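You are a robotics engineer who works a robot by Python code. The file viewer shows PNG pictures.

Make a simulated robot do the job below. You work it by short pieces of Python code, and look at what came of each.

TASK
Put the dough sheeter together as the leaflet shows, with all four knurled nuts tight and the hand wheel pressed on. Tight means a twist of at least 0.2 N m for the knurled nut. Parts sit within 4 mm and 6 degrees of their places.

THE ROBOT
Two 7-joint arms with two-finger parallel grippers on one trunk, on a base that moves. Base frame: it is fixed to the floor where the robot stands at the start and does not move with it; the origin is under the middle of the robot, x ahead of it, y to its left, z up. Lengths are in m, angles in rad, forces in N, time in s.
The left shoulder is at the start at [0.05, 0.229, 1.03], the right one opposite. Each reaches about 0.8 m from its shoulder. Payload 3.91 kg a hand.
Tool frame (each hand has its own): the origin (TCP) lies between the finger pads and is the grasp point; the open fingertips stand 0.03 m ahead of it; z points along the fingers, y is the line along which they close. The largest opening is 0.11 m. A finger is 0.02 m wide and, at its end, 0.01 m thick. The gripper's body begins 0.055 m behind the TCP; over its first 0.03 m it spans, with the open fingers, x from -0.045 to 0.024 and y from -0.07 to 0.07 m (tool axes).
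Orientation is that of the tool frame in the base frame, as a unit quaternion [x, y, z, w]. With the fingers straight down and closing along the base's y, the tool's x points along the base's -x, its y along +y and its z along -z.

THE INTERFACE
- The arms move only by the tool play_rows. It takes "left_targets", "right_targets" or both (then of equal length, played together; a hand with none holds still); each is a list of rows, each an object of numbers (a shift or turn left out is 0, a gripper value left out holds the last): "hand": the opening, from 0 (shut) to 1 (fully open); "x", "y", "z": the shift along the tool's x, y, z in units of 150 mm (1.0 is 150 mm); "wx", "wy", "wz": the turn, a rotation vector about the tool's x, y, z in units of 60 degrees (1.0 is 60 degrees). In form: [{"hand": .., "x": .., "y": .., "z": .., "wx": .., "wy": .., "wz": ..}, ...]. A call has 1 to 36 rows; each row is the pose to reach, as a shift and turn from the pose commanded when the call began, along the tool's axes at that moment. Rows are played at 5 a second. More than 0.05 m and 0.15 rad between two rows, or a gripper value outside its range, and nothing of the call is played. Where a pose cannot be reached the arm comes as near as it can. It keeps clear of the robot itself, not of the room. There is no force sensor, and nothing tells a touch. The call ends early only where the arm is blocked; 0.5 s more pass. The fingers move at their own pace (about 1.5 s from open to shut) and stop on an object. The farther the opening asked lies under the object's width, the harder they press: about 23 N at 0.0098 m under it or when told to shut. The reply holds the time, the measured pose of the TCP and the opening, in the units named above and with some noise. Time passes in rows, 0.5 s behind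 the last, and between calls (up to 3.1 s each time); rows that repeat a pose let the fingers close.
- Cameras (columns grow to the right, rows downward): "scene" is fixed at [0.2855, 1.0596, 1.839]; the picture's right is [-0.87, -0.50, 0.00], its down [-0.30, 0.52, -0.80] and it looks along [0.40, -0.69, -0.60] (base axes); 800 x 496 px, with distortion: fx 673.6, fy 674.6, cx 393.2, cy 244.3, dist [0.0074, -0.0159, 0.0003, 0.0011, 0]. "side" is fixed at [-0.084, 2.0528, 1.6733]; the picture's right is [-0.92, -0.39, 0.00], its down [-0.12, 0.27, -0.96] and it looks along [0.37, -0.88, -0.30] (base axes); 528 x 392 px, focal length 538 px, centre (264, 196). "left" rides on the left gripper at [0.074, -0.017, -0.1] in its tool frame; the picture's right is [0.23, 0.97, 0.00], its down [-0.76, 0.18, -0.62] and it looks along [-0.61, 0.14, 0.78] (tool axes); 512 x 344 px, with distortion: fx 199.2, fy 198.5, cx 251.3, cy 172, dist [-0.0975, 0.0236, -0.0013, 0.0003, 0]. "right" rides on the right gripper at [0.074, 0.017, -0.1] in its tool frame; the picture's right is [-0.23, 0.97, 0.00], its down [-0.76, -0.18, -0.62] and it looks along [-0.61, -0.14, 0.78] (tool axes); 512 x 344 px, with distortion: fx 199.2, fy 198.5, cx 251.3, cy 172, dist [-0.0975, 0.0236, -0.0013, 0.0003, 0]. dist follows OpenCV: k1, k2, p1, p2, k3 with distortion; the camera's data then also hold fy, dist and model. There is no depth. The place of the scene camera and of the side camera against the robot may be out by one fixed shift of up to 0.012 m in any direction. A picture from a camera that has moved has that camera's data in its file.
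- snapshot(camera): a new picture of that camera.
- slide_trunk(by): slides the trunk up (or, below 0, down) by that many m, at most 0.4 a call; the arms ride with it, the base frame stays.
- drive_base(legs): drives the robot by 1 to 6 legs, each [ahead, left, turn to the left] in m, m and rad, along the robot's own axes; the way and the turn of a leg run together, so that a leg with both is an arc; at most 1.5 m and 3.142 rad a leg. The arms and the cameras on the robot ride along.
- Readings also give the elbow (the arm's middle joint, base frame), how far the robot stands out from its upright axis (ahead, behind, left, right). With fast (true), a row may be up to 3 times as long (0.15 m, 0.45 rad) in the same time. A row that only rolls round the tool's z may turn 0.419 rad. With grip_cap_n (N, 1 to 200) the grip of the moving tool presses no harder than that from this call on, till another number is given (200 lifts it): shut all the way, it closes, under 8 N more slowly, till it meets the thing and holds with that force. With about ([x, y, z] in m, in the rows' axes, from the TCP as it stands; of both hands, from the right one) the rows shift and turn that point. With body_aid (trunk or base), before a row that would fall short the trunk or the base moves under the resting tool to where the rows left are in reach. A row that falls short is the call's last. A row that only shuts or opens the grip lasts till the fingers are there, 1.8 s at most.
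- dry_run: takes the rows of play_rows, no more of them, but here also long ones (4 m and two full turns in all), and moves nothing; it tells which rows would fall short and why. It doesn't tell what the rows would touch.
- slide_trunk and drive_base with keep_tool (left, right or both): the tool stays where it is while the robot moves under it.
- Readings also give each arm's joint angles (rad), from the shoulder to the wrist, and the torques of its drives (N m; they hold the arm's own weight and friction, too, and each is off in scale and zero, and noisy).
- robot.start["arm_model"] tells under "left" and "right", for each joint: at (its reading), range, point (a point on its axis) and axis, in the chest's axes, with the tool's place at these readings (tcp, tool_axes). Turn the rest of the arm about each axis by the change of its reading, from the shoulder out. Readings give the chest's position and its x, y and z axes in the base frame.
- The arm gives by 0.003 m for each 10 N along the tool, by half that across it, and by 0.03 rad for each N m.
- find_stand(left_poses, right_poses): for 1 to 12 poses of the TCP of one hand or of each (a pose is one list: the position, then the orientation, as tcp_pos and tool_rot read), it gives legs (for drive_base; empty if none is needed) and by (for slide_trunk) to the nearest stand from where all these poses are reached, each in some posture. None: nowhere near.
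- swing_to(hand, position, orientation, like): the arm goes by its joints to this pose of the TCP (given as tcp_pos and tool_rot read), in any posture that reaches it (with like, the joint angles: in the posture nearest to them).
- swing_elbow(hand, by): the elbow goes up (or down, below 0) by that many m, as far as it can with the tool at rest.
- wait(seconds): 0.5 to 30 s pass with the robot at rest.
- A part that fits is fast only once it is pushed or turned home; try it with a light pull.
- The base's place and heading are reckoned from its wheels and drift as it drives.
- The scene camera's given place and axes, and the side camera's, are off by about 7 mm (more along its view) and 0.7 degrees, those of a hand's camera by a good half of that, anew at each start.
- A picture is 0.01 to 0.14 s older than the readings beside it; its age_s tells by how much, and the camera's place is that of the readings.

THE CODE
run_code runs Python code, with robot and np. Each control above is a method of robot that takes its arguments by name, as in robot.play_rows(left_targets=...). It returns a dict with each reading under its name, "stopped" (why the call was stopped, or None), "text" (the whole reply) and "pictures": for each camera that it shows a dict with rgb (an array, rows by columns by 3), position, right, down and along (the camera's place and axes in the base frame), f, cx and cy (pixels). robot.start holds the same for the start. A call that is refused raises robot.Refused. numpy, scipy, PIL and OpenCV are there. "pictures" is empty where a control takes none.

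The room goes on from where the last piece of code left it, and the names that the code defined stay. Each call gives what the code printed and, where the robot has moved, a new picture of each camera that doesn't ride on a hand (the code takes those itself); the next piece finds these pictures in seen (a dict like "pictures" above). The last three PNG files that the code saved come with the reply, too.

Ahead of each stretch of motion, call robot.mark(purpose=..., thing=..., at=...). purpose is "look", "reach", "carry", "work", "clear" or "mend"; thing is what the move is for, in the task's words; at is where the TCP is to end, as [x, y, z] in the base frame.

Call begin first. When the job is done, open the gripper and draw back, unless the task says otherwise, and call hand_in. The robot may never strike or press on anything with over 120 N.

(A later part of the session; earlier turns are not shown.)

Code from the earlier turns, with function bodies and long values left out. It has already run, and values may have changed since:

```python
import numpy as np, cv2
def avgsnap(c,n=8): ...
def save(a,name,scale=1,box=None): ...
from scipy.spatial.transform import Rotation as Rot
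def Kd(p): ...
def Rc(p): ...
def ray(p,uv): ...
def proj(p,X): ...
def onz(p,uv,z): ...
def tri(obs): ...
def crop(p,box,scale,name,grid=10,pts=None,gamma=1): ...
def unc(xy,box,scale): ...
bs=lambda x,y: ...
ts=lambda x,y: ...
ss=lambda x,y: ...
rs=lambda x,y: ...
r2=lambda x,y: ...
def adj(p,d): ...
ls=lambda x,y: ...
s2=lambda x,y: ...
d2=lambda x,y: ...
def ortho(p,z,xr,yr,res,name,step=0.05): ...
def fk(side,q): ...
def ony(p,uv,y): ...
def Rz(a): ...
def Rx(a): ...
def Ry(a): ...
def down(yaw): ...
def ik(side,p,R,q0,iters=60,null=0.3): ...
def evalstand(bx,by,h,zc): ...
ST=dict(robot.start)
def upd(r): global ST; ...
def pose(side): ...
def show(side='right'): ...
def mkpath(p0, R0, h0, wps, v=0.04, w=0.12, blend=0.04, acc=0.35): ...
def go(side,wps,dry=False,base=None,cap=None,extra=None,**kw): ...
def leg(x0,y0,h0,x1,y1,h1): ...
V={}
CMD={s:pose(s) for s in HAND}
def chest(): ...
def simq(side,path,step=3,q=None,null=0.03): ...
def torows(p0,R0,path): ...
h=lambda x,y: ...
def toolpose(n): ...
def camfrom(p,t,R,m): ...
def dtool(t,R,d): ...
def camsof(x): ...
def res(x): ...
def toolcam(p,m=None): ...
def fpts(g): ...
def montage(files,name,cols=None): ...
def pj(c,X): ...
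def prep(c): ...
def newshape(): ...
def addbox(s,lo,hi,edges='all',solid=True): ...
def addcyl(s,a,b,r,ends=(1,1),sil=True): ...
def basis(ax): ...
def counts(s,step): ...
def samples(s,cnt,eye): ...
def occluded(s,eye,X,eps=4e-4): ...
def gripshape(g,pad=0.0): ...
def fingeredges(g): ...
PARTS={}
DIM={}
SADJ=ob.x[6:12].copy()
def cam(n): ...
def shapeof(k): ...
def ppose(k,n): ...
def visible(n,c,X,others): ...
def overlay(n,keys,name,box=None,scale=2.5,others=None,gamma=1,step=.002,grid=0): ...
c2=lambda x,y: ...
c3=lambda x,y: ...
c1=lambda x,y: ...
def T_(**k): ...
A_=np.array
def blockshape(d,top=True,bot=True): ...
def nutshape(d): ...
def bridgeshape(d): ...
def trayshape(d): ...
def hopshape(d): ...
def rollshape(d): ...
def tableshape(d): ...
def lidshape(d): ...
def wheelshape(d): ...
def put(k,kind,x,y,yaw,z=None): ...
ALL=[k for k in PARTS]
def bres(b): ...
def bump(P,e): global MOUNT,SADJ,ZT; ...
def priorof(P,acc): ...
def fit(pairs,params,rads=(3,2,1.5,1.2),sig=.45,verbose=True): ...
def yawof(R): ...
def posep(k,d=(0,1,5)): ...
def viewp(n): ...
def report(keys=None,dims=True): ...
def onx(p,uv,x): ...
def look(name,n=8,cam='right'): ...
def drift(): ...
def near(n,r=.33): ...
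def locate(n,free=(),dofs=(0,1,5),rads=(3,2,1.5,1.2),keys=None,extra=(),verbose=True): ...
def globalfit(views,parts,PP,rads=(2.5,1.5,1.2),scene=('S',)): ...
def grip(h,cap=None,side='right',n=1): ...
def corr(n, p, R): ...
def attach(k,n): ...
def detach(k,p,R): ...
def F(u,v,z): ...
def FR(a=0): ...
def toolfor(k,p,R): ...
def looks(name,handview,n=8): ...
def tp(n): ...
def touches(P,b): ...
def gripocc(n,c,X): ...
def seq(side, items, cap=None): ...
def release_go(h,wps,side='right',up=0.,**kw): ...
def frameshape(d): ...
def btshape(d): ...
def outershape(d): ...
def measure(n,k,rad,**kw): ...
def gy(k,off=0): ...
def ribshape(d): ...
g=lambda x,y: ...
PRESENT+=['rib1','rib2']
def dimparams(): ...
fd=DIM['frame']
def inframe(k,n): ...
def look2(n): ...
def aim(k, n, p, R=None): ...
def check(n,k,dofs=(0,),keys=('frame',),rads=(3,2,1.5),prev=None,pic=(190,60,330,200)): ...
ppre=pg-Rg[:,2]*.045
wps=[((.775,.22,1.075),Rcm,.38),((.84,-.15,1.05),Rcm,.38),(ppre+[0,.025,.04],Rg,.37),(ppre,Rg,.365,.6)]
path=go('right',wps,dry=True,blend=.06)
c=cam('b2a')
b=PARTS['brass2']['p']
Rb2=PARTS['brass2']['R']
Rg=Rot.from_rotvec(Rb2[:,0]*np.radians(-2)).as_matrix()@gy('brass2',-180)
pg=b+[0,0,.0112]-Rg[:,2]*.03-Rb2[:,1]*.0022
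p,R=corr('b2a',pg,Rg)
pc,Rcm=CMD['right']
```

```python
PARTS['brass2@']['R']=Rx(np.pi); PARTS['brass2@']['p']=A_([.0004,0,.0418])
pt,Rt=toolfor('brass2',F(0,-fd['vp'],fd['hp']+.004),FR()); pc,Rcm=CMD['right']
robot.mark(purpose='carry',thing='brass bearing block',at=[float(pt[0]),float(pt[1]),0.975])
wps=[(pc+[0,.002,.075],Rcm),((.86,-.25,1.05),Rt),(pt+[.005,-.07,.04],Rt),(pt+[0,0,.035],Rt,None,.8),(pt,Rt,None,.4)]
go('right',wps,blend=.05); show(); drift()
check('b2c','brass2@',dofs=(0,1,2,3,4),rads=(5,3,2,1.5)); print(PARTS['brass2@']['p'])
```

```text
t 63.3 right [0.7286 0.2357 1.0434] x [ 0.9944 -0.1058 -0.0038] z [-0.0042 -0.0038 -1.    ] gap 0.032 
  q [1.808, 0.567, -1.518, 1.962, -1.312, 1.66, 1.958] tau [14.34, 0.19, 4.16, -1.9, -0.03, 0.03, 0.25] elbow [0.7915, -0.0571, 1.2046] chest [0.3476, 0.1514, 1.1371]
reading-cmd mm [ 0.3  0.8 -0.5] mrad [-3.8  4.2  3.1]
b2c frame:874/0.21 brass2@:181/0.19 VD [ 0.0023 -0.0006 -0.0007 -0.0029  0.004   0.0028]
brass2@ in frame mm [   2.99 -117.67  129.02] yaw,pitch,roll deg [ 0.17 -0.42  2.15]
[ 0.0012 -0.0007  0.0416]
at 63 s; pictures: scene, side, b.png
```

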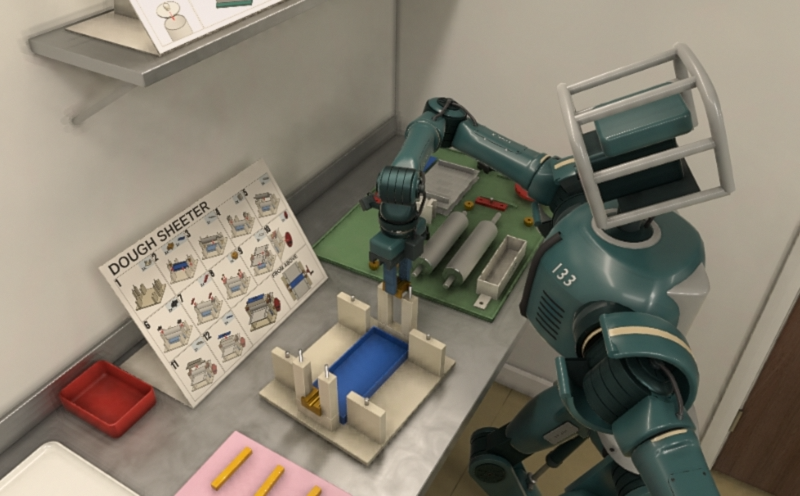

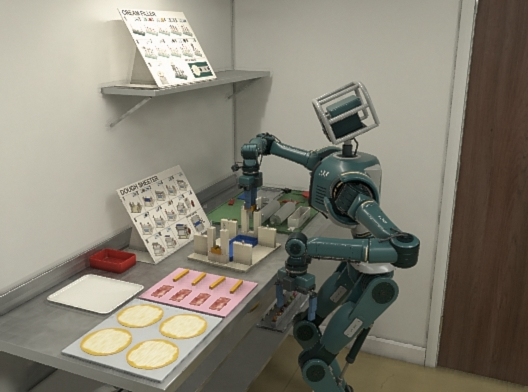

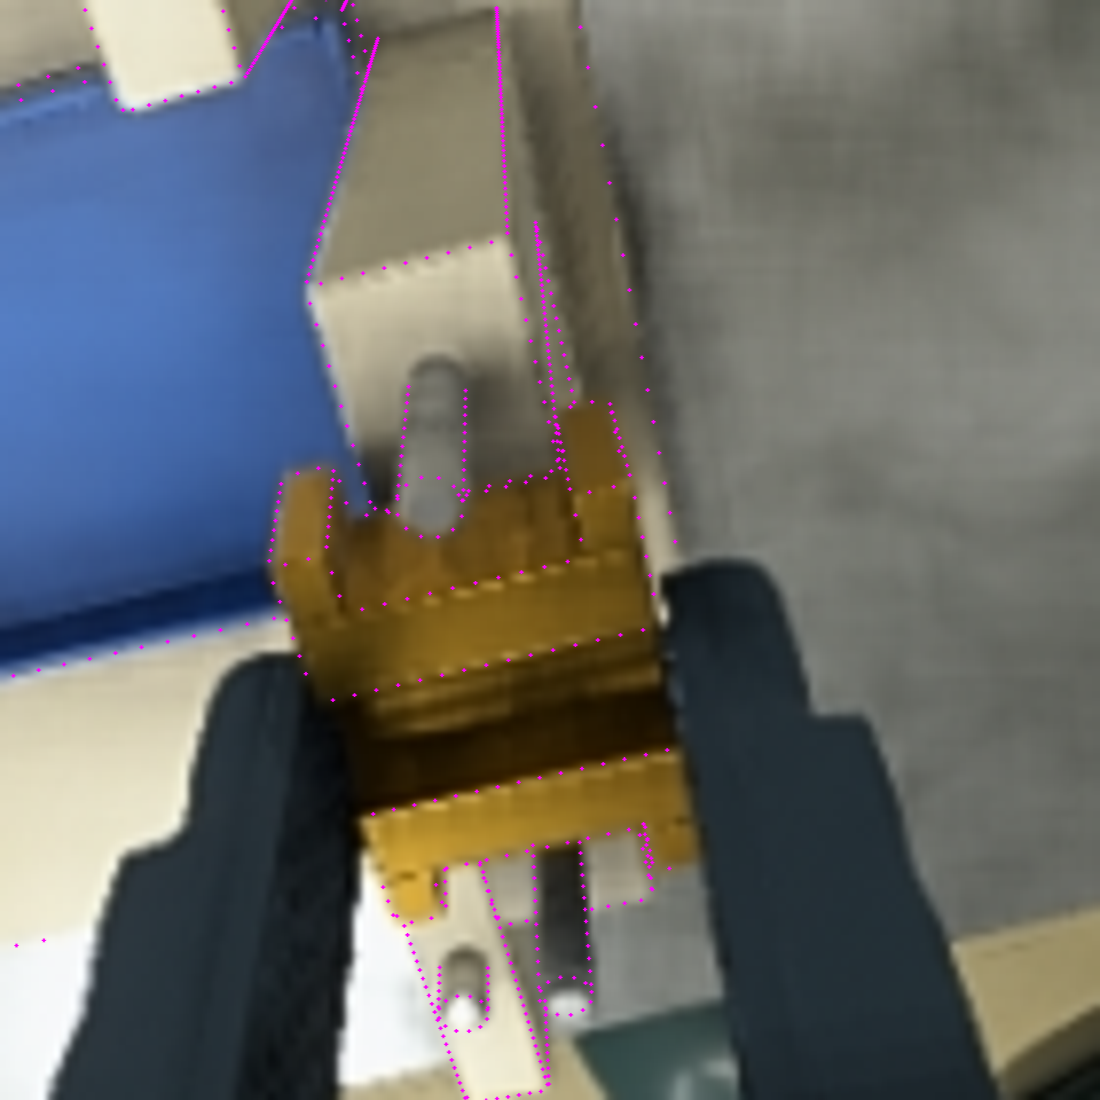

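```python
pa,Ra_=aim('brass2@','b2c',F(0,-fd['vp'],fd['hp']+.002),FR())
go('right',[(pa,Ra_)],v=.005,w=.04); drift()
e,Rb=check('b2d','brass2@',prev='b2c')
```

```text
reading-cmd mm [-1.2 -1.4  0.5] mrad [-1.   0.5 -4.2]
b2d frame:864/0.25 brass2@:182/0.19 VD [ 0.0018 -0.0014 -0.0003 -0.0005 -0.0015 -0.0031]
brass2@ in frame mm [  -0.18 -118.67  127.92] yaw,pitch,roll deg [-0.33 -0.31  0.17]
at 64 s; pictures: scene, side, b.png
```

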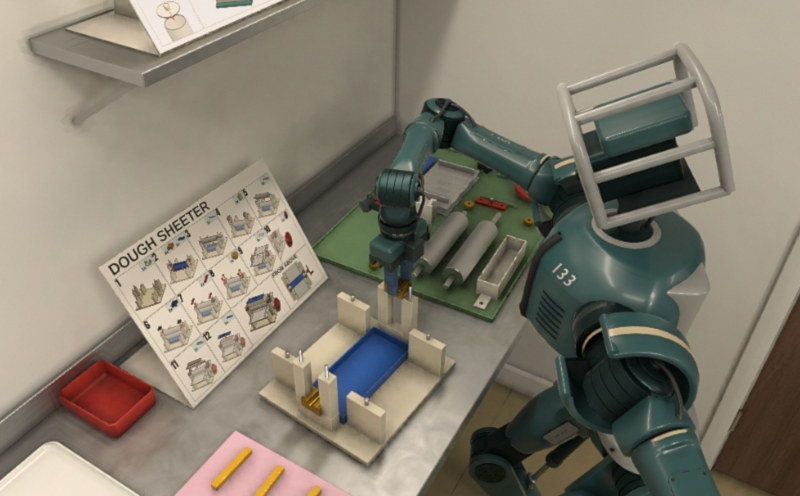

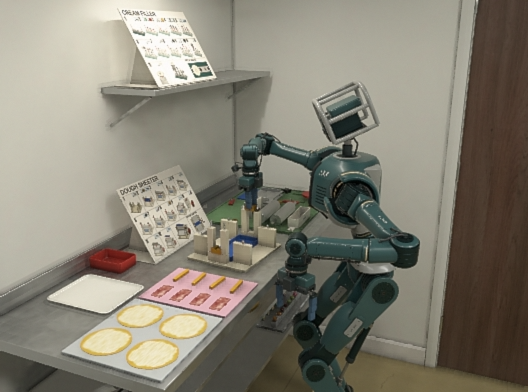

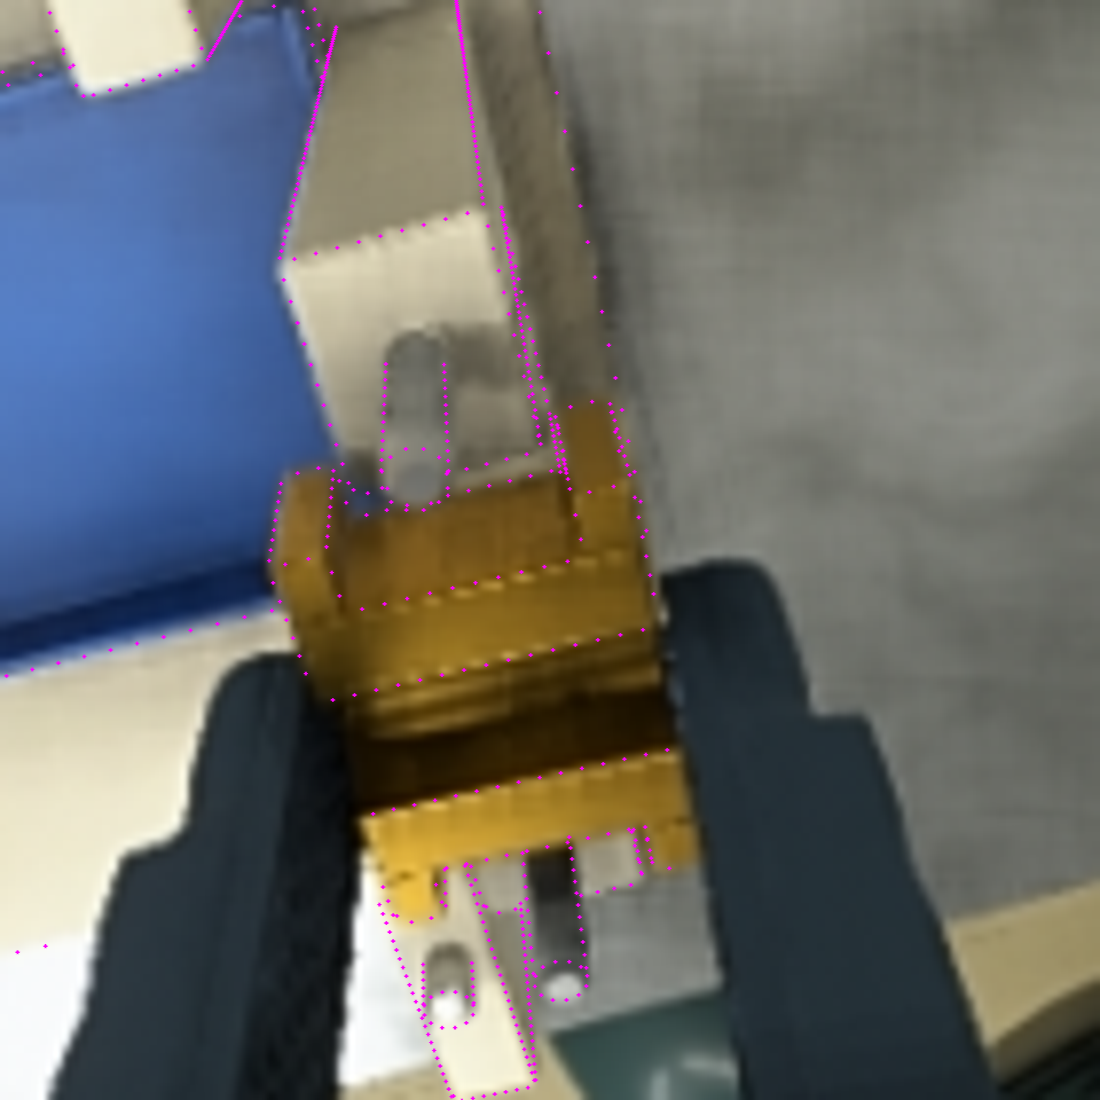

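```python
def enter(k,prev,name,u,v,z,tol=.0012,**kw):
    pa,Ra_=aim(k,prev,F(u,v,z)); go('right',[(pa,Ra_)],v=.004); drift()
    zin=PARTS[k]['p'][2]; e,Rb=check(name,k,prev=prev,dofs=(0,2),**kw)
    ok=abs(e[2]-z)<tol and abs(PARTS[k]['p'][2]-zin)<.001; print('entered' if ok else 'NOT IN', PARTS[k]['p']); return ok
fd['vp']=.118
if enter('brass2@','b2d','b2e',0,-fd['vp'],fd['hp']-.006,pic=None):
    pa,Ra_=aim('brass2@','b2e',F(0,-fd['vp'],.0596))
    go('right',[(pa,Ra_)],v=.012); drift(); print(pa,ST['right_joint torques'])
    robot.mark(purpose='clear',thing='brass bearing block',at=[float(pa[0]),float(pa[1]),1.07])
    release_go(.38,[(pa+[0,0,.094],Ra_)],v=.03); drift()
    detach('brass2',F(0,-fd['vp'],fd['hs']),FR())
    look2('b2g'); looks('b2gs','b2g'); locate('b2g',keys=['frame'])
    fit([('b2g','brass2!'),('b2gs','brass2!')],posep('brass2!',(0,1,2)),(3,2,1.5)); inframe('brass2!','b2g')
    overlay('b2g',PRESENT,'/tmp/c/1.bmp',(190,20,330,200),5,step=.002); overlay('b2gs',PRESENT,'/tmp/c/2.bmp',(360,265,440,365),9,step=.003); montage(['/tmp/c/1.bmp','/tmp/c/2.bmp'],'a.png')
```

```text
reading-cmd mm [-0.4 -2.1  0.3] mrad [ 0.9 -1.6 -2.1]
b2e frame:843/0.25 brass2@:174/0.21 VD [ 0.0021 -0.0014 -0.0006  0.0011 -0.0002 -0.0038]
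brass2@ in frame mm [   0.26 -117.97  119.11] yaw,pitch,roll deg [-0.37 -0.22  0.25]
entered [ 0.0012 -0.0007  0.0417]
reading-cmd mm [-1.  -1.6  0.6] mrad [-1.1 -1.5 -2.1]
[0.7258 0.2372 0.9745] [14.35, -0.65, 4.21, -0.71, 0.07, 0.15, 0.29]
reading-cmd mm [-1.1 -1.1  1.7] mrad [ 0.9 -1.6 -2.1]
b2g frame:1023/0.25 VD [ 0.0018 -0.0012  0.0003  0.0004  0.0002 -0.0027]
b2g brass2!:83/0.32 VD [ 0.0018 -0.0012  0.0003  0.0004  0.0002 -0.0027]
b2gs brass2!:58/0.15 VD None
brass2! in frame mm [  -0.38 -118.31   36.35] yaw,pitch,roll deg [ 0.  0. -0.]
at 70 s; pictures: scene, side, a.png
```

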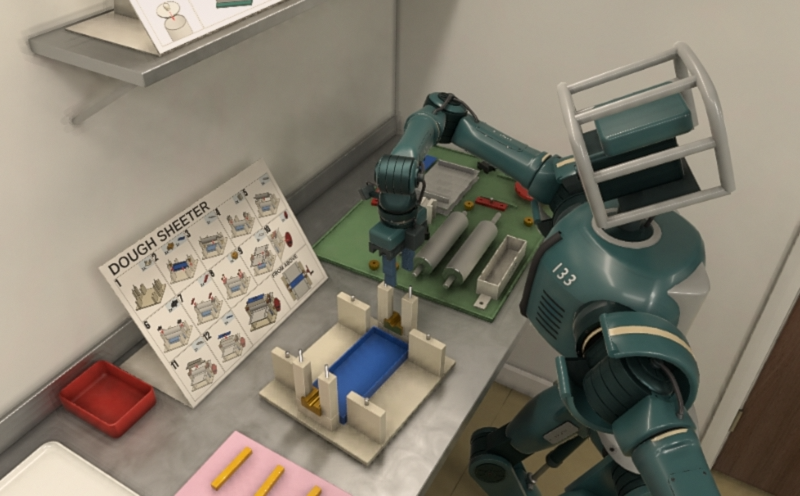

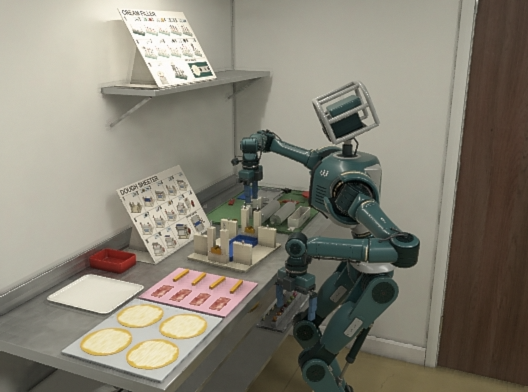

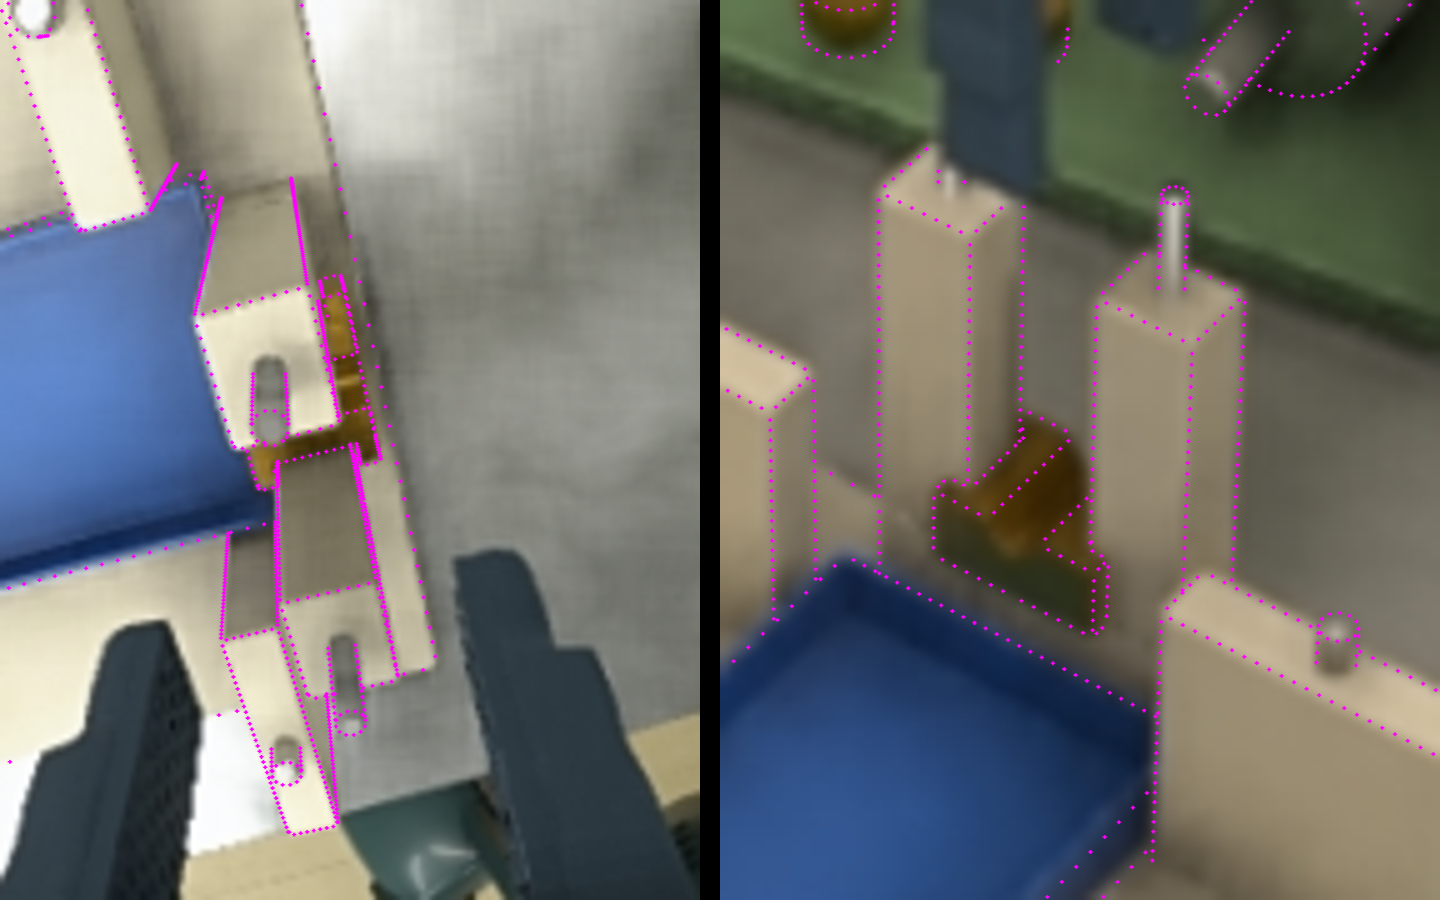

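```python
b=PARTS['roll1']['p']; Rr=PARTS['roll1']['R']; pc,Rcm=CMD['right']
for tilt in (0,8,14):
    Rg=Rot.from_rotvec(Rr[:,1]*np.radians(tilt)).as_matrix()@gy('roll1',-90)
    pg=b+Rr[:,1]*(-.002)-Rg[:,2]*.020; ppre=pg+[0,0,.055]
    wps=[((.735,.10,1.06),Rz(.5)@Rcm,.5),(ppre+[0,.02,.04],Rg,.53),(ppre,Rg,.53,.7)]
    print(tilt,Rg[:,2],pg); path=go('right',wps+[(pg,Rg,.53)],dry=True,blend=.05); simq('right',path,8)
```

```text
0 [ 0.  0. -1.] [ 0.7089 -0.0754  0.9107]
20 rows: right hand would fall short: row 17, 18 (row 17: joint 4 at its end (1 is at the shoulder); short by 0.024 m and 0.0 rad; another posture of the arm reaches the last pose; with body_aid the robot looks for a place from which the rows are in reach)
[0.726 0.231 1.068] e 0.0000 [ 1.88  0.55 -1.53  1.92 -1.23  1.7   1.93] elb [ 0.79 -0.05  1.22]
[0.726 0.047 1.042] e 0.0000 [ 1.94  1.24 -1.58  2.37 -1.25  1.74  0.8 ] elb [ 0.71 -0.24  1.18]
[ 0.709 -0.072  0.968] e 0.0055 [ 1.68  1.83 -1.57  2.51 -1.5   1.65 -0.45] elb [ 0.57 -0.34  1.13]
[ 0.709 -0.075  0.911] e 0.0000 [ 1.48  1.83 -1.67  2.51 -1.71  1.44 -0.46] elb [ 0.56 -0.34  1.14]
8 [-0.1392 -0.002  -0.9903] [ 0.7117 -0.0754  0.9105]
21 rows: every row is in reach
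[0.726 0.232 1.068] e 0.0000 [ 1.88  0.55 -1.53  1.92 -1.23  1.7   1.93] elb [ 0.79 -0.05  1.22]
[0.728 0.054 1.044] e 0.0000 [ 1.93  1.22 -1.58  2.33 -1.22  1.73  0.84] elb [ 0.72 -0.24  1.18]
[ 0.712 -0.064  0.988] e 0.0000 [ 1.72  1.72 -1.55  2.42 -1.33  1.76 -0.42] elb [ 0.6  -0.33  1.13]
[ 0.712 -0.075  0.91 ] e 0.0000 [ 1.47  1.76 -1.65  2.41 -1.57  1.5  -0.5 ] elb [ 0.58 -0.33  1.14]
14 [-0.2419 -0.0035 -0.9703] [ 0.7138 -0.0753  0.9101]
21 rows: every row is in reach
[0.726 0.232 1.068] e 0.0000 [ 1.88  0.55 -1.53  1.92 -1.23  1.7   1.93] elb [ 0.79 -0.05  1.22]
[0.729 0.053 1.044] e 0.0000 [ 1.92  1.23 -1.58  2.31 -1.2   1.72  0.81] elb [ 0.72 -0.24  1.18]
[ 0.714 -0.064  0.988] e 0.0000 [ 1.7   1.68 -1.56  2.34 -1.26  1.79 -0.44] elb [ 0.61 -0.32  1.14]
[ 0.714 -0.075  0.91 ] e 0.0000 [ 1.46  1.71 -1.65  2.33 -1.48  1.55 -0.54] elb [ 0.6  -0.32  1.14]
at 70 s; pictures: scene, side
```

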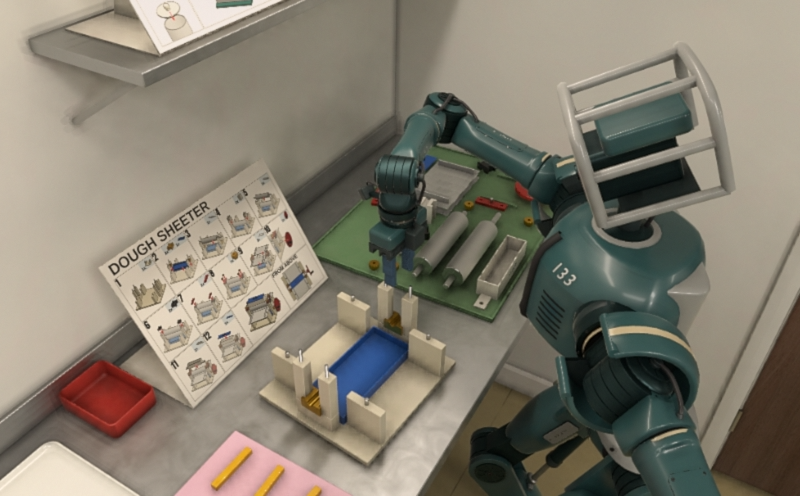

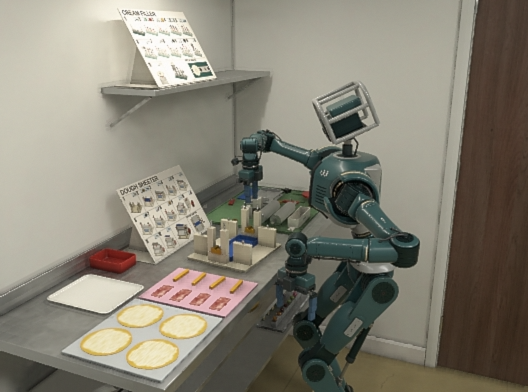

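```python
Rg=Rot.from_rotvec(Rr[:,1]*np.radians(8)).as_matrix()@gy('roll1',-90)
pg=b+Rr[:,1]*(-.002)-Rg[:,2]*.019; ppre=pg-Rg[:,2]*.052
robot.mark(purpose='reach',thing='lower roller',at=[float(a) for a in pg])
wps=[((.735,.10,1.06),Rz(.5)@Rcm,.5),(ppre+[0.005,.02,.04],Rg,.53),(ppre,Rg,.53,.7)]
go('right',wps,blend=.05); show(); drift()
look2('r1a'); locate('r1a',free=['roll1'],keys=['roll1','roll2','hopper','white1','white2','black1','nutA','nutB','nutC','nutD','bridge1']); report(['roll1'],False); overlay('r1a',PRESENT,'a.png',(0,0,512,260),2.9,gamma=.8,step=.003)
```

```text
t 73.9 right [ 0.718  -0.0766  0.9611] x [-0.0155  0.9999  0.0011] z [-0.1382 -0.0011 -0.9904] gap 0.0589 
  q [1.504, 1.77, -1.471, 2.398, -1.412, 1.655, -0.51] tau [2.47, 0.47, 3.1, -1.36, 0.12, 0.15, 0.23] elbow [0.5821, -0.3322, 1.1455] chest [0.3472, 0.1517, 1.1405]
reading-cmd mm [-0.8 -1.3  0.1] mrad [ 1.1 -0.9  0.9]
r1a roll1:76/0.09 roll2:37/0.14 hopper:253/0.12 white1:134/0.09 white2:62/0.15 black1:135/0.16 VD [-0.0002 -0.001  -0.001  -0.0016  0.0002 -0.0009]
   roll1 [ 0.7089 -0.0729  0.8907] yaw 0.74
at 74 s; pictures: scene, side, a.png
```

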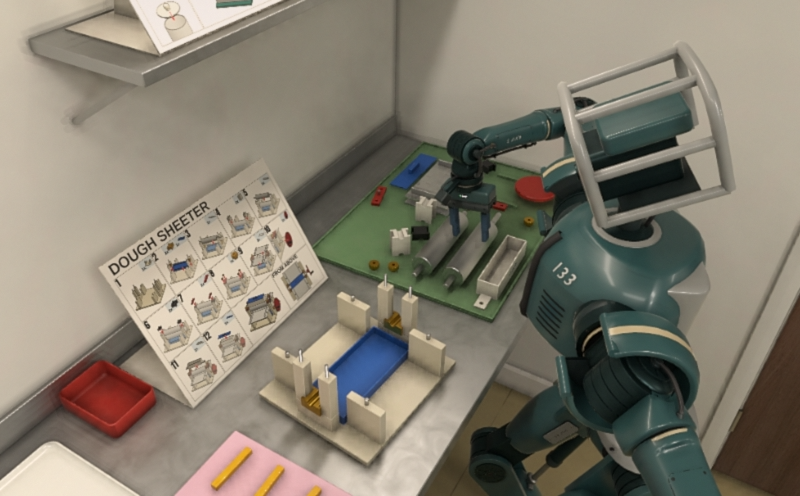

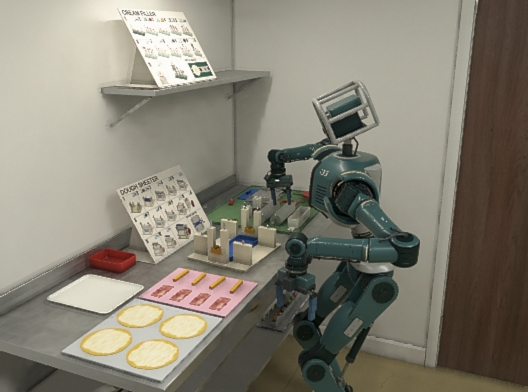

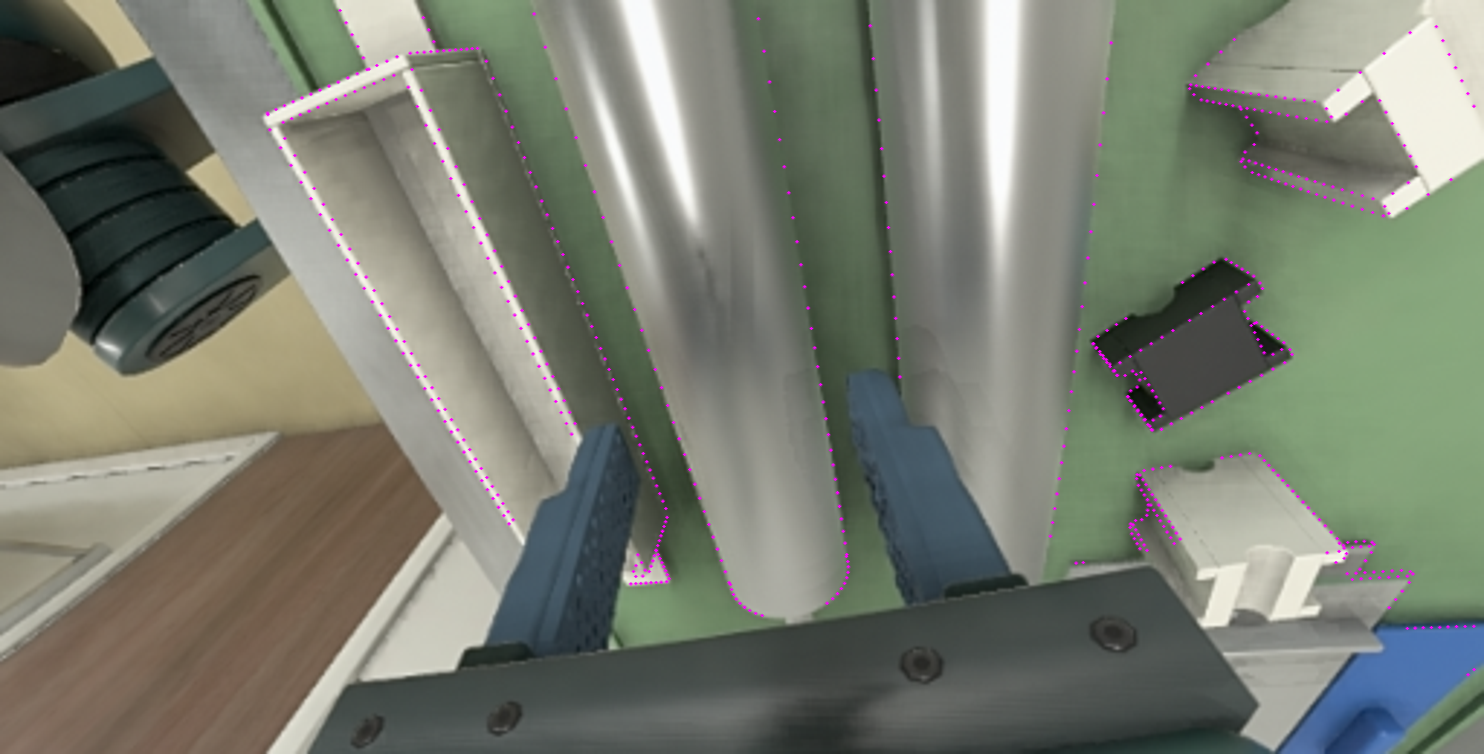

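```python
PARTS['roll1']['p'][1]=-.0733
b=PARTS['roll1']['p']; Rr=PARTS['roll1']['R']
Rg=Rot.from_rotvec(Rr[:,1]*np.radians(8)).as_matrix()@gy('roll1',-90); pg=b+Rr[:,1]*(-.002)-Rg[:,2]*.0185
p,R=corr('r1a',pg,Rg)
go('right',[(p,R,.53)],v=.02,extra=[0.]); show(); drift()
look2('r1b'); looks('r1bs','r1b'); locate('r1b',free=['roll1'],dofs=(0,5),keys=['roll1','roll2','hopper','white1','white2','black1']); report(['roll1'],False)
attach('roll1','r1b'); overlay('r1b',V['r1b']['parts'],'a.png',(0,0,512,260),2.9,gamma=.8,step=.003)
```

```text
t 76.4 right [ 0.7118 -0.0765  0.9095] x [-0.0155  0.9999  0.0011] z [-0.1466 -0.0011 -0.9892] gap 0.0496 
  q [1.426, 1.761, -1.611, 2.407, -1.557, 1.497, -0.504] tau [2.97, 1.01, 3.54, -0.79, -0.49, -0.08, 0.22] elbow [0.5848, -0.3301, 1.1412] chest [0.3466, 0.1521, 1.1367]
reading-cmd mm [ 0.  -2.2 -0.5] mrad [-0.5  7.8  1.7]
r1b roll1:35/0.13 roll2:28/0.30 hopper:223/0.16 white1:44/0.15 white2:18/0.05 black1:130/0.19 VD [ 0.0006  0.0004 -0.0018 -0.0025  0.0063 -0.0008]
   roll1 [ 0.7097 -0.0733  0.8907] yaw 0.74
roll1 in tool [ 0.0007 -0.0001  0.0178] [ 2.1462  2.1462 -0.1576]
at 76 s; pictures: scene, side, a.png
```

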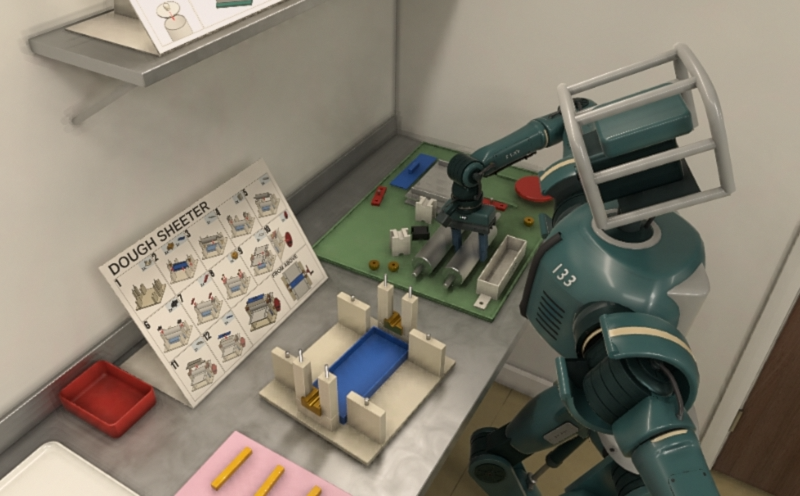

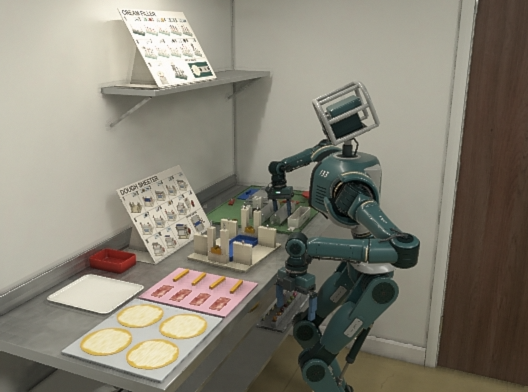

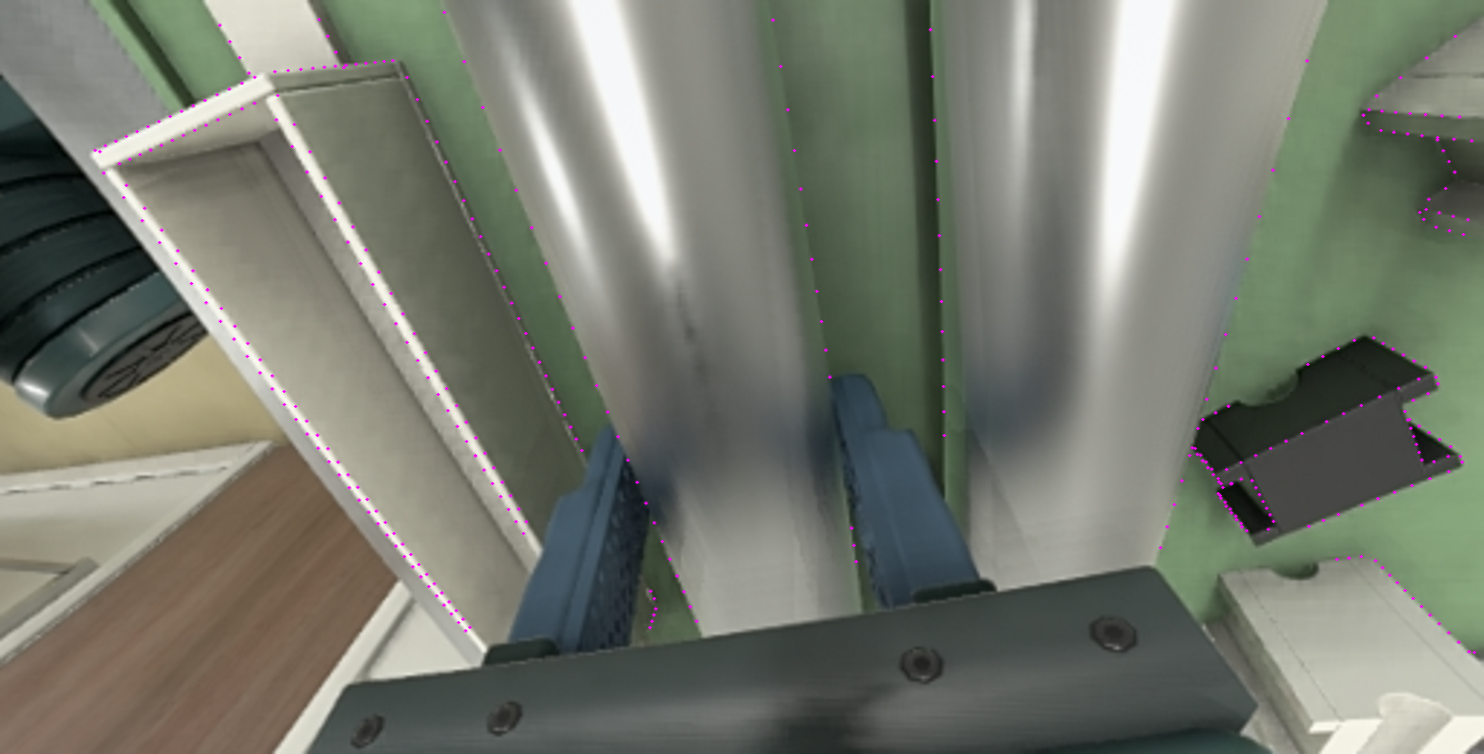

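```python
def square(k):
    P=PARTS[k]; y=P['R'][:,1]; z=A_([0,0,-1.]); z=z-y*(z@y); z/=np.linalg.norm(z); P['R']=np.stack([np.cross(y,z),y,z],1)
square('roll1@'); PARTS['roll1@']['p'][0]=.0012
pt,Rt=toolfor('roll1',F(0,0,.093),FR()); pt=pt-[.001,0,0]; pc,Rcm=CMD['right']
robot.mark(purpose='carry',thing='lower roller',at=[float(pt[0]),float(pt[1]),0.946])
top=A_([pt[0],pt[1],1.088])
wps=[(pc-Rcm[:,2]*.07,Rcm,None,.7),((.745,-.02,1.085),Rcm),((.745,.2,1.09),Rt),(top,Rt),(pt,Rt,None,.6)]
go('right',wps,dry=True,blend=.04)
go('right',wps,blend=.04,v=.035); show(); drift()
look2('r1c'); looks('r1cs','r1c')
acc,sd=fit([('r1c','frame'),('r1c','roll1@'),('r1cs','roll1@')],viewp('r1c')+posep('roll1@',(0,1,2,4,5)),(5,3,2,1.5)); print(acc,sd)
inframe('roll1@','r1c'); overlay('r1c',PRESENT,'a.png',(0,0,512,260),2.9,gamma=1,step=.003); overlay('r1cs',PRESENT,'b.png',(270,260,460,450),6,gamma=.9,step=.003)
```

```text
23 rows: every row is in reach
t 82.1 right [0.7399 0.3495 0.9835] x [ 0.1045  0.9945 -0.0013] z [ 0.0013 -0.0015 -1.    ] gap 0.0496 
  q [1.651, 0.216, -1.559, 1.574, -1.494, 1.602, 0.335] tau [22.33, 0.11, 6.36, -1.39, 0.01, 0.03, 0.28] elbow [0.7864, 0.052, 1.1623] chest [0.3472, 0.1525, 1.1382]
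reading-cmd mm [-0.6 -1.4  0.2] mrad [-0.6 -1.4  4.4]
r1c frame:293/0.23 roll1@:37/0.22 VD [ 0.0011 -0.0001 -0.0008  0.0034  0.0014  0.002 ]
r1cs roll1@:95/0.19 VD None
[ 0.0011 -0.0001 -0.0008  0.0034  0.0014  0.002  -0.0025  0.      0.001  -0.0033 -0.0035] [0.0002 0.0001 0.0002 0.0016 0.0013 0.0008 0.0006 0.0001 0.0003 0.0048 0.002 ]
roll1@ in frame mm [ 0.06 -2.59 91.16] yaw,pitch,roll deg [ 0.31  0.1  -0.01]
at 82 s; pictures: scene, side, a.png, b.png
```

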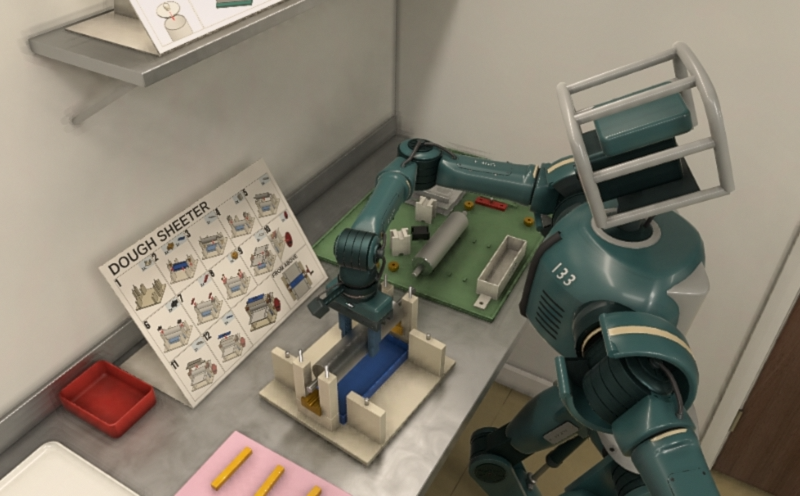

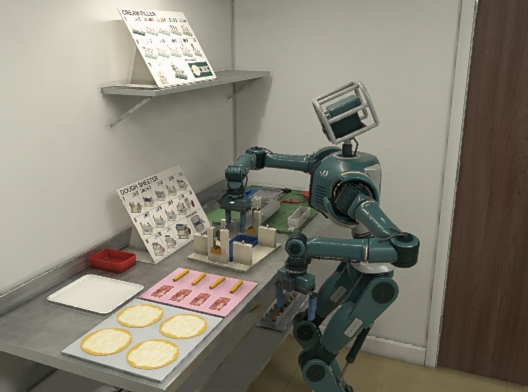

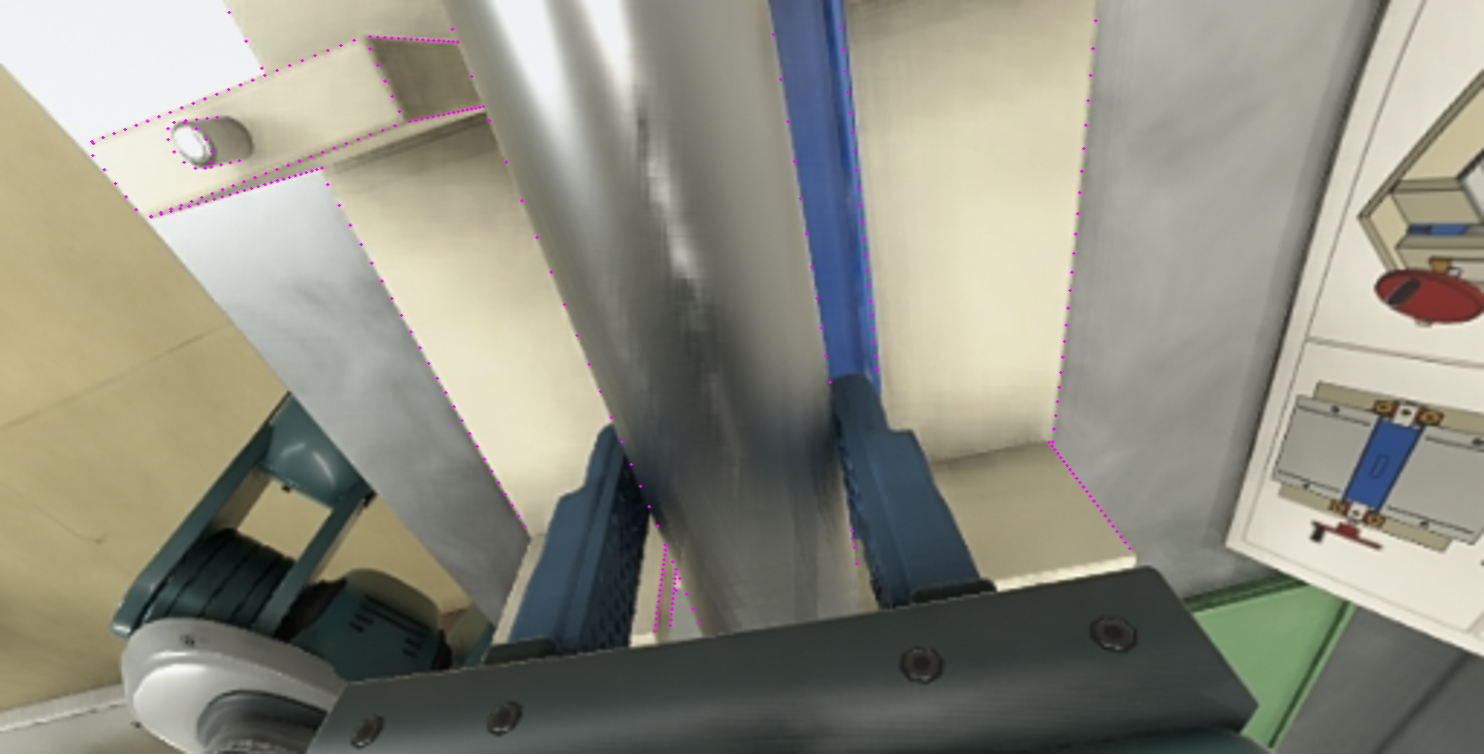

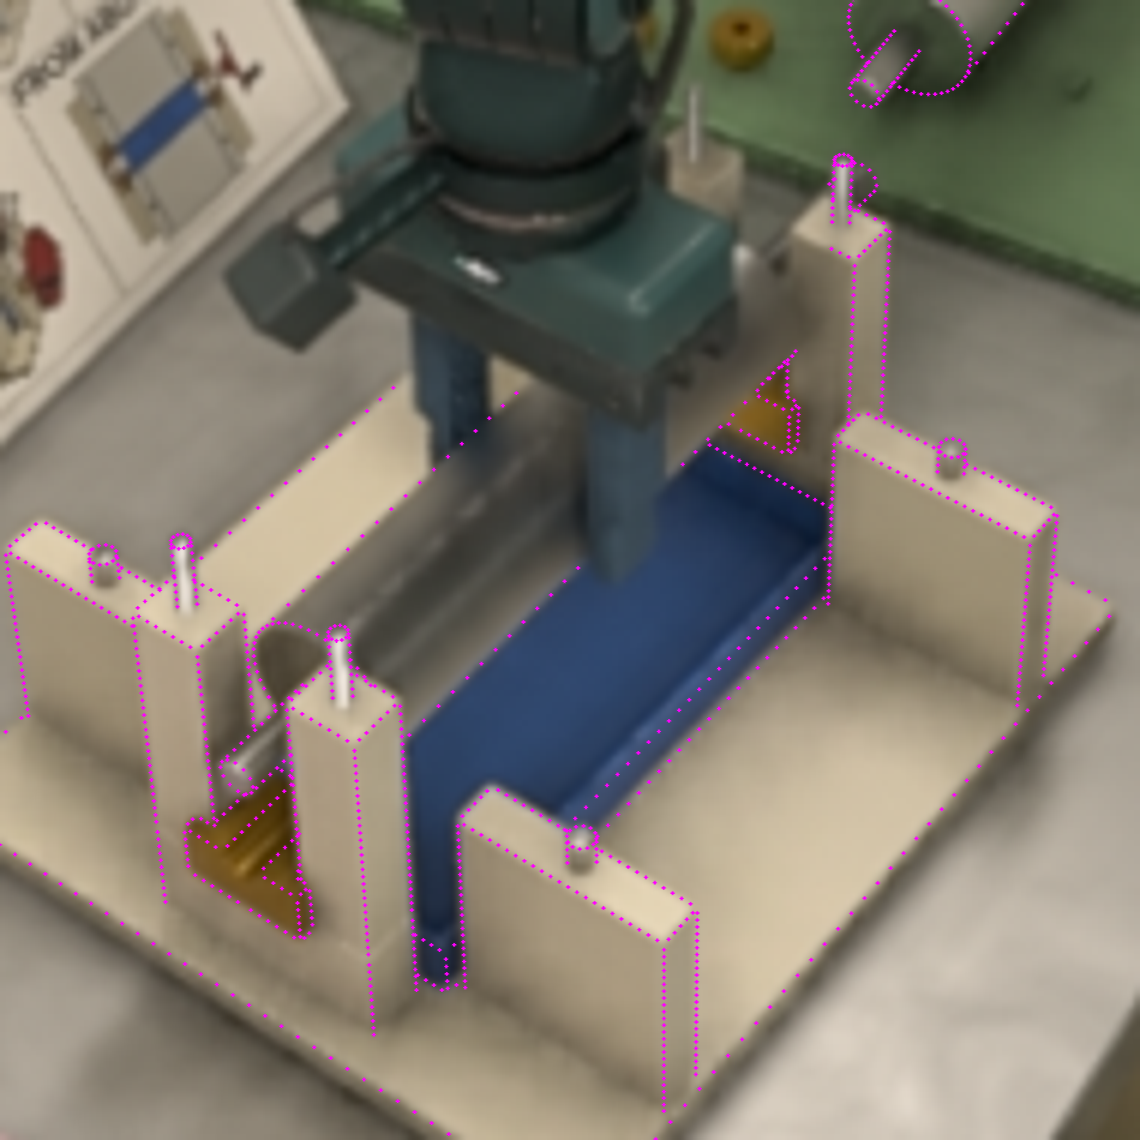

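```python
looks('r1cs','r1c',24)
S0=SADJ.copy()
fit([('r1cs','frame'),('r1cs','brass1!'),('r1cs','brass2!')],[('scene',i) for i in (3,4,5)],(1.5,1.2)); print(SADJ-S0)
fs=[]
for dx in (0,.0025):
    PARTS['roll1@']['p'][0]+=dx; f=f'/tmp/c/{dx}.bmp'; overlay('r1cs',['roll1@','frame'],f,(300,355,340,400),18,gamma=.9,step=.0025,others=PRESENT); fs.append(f); PARTS['roll1@']['p'][0]-=dx
montage(fs,'a.png')
SADJ=S0.copy(); fs=[]
for n in ('S','r1bs'):
    f=f'/tmp/c/{n}.bmp'; overlay(n,['roll1','roll2','hopper'],f,(405,245,475,295),11,gamma=.9,step=.0025,others=ALL); fs.append(f)
montage(fs,'b.png')
```

```text
r1cs frame:675/0.21 brass1!:55/0.19 brass2!:27/0.41 VD None
[ 0.      0.      0.     -0.0002  0.0003  0.0004]
at 82 s; pictures: a.png, b.png
```

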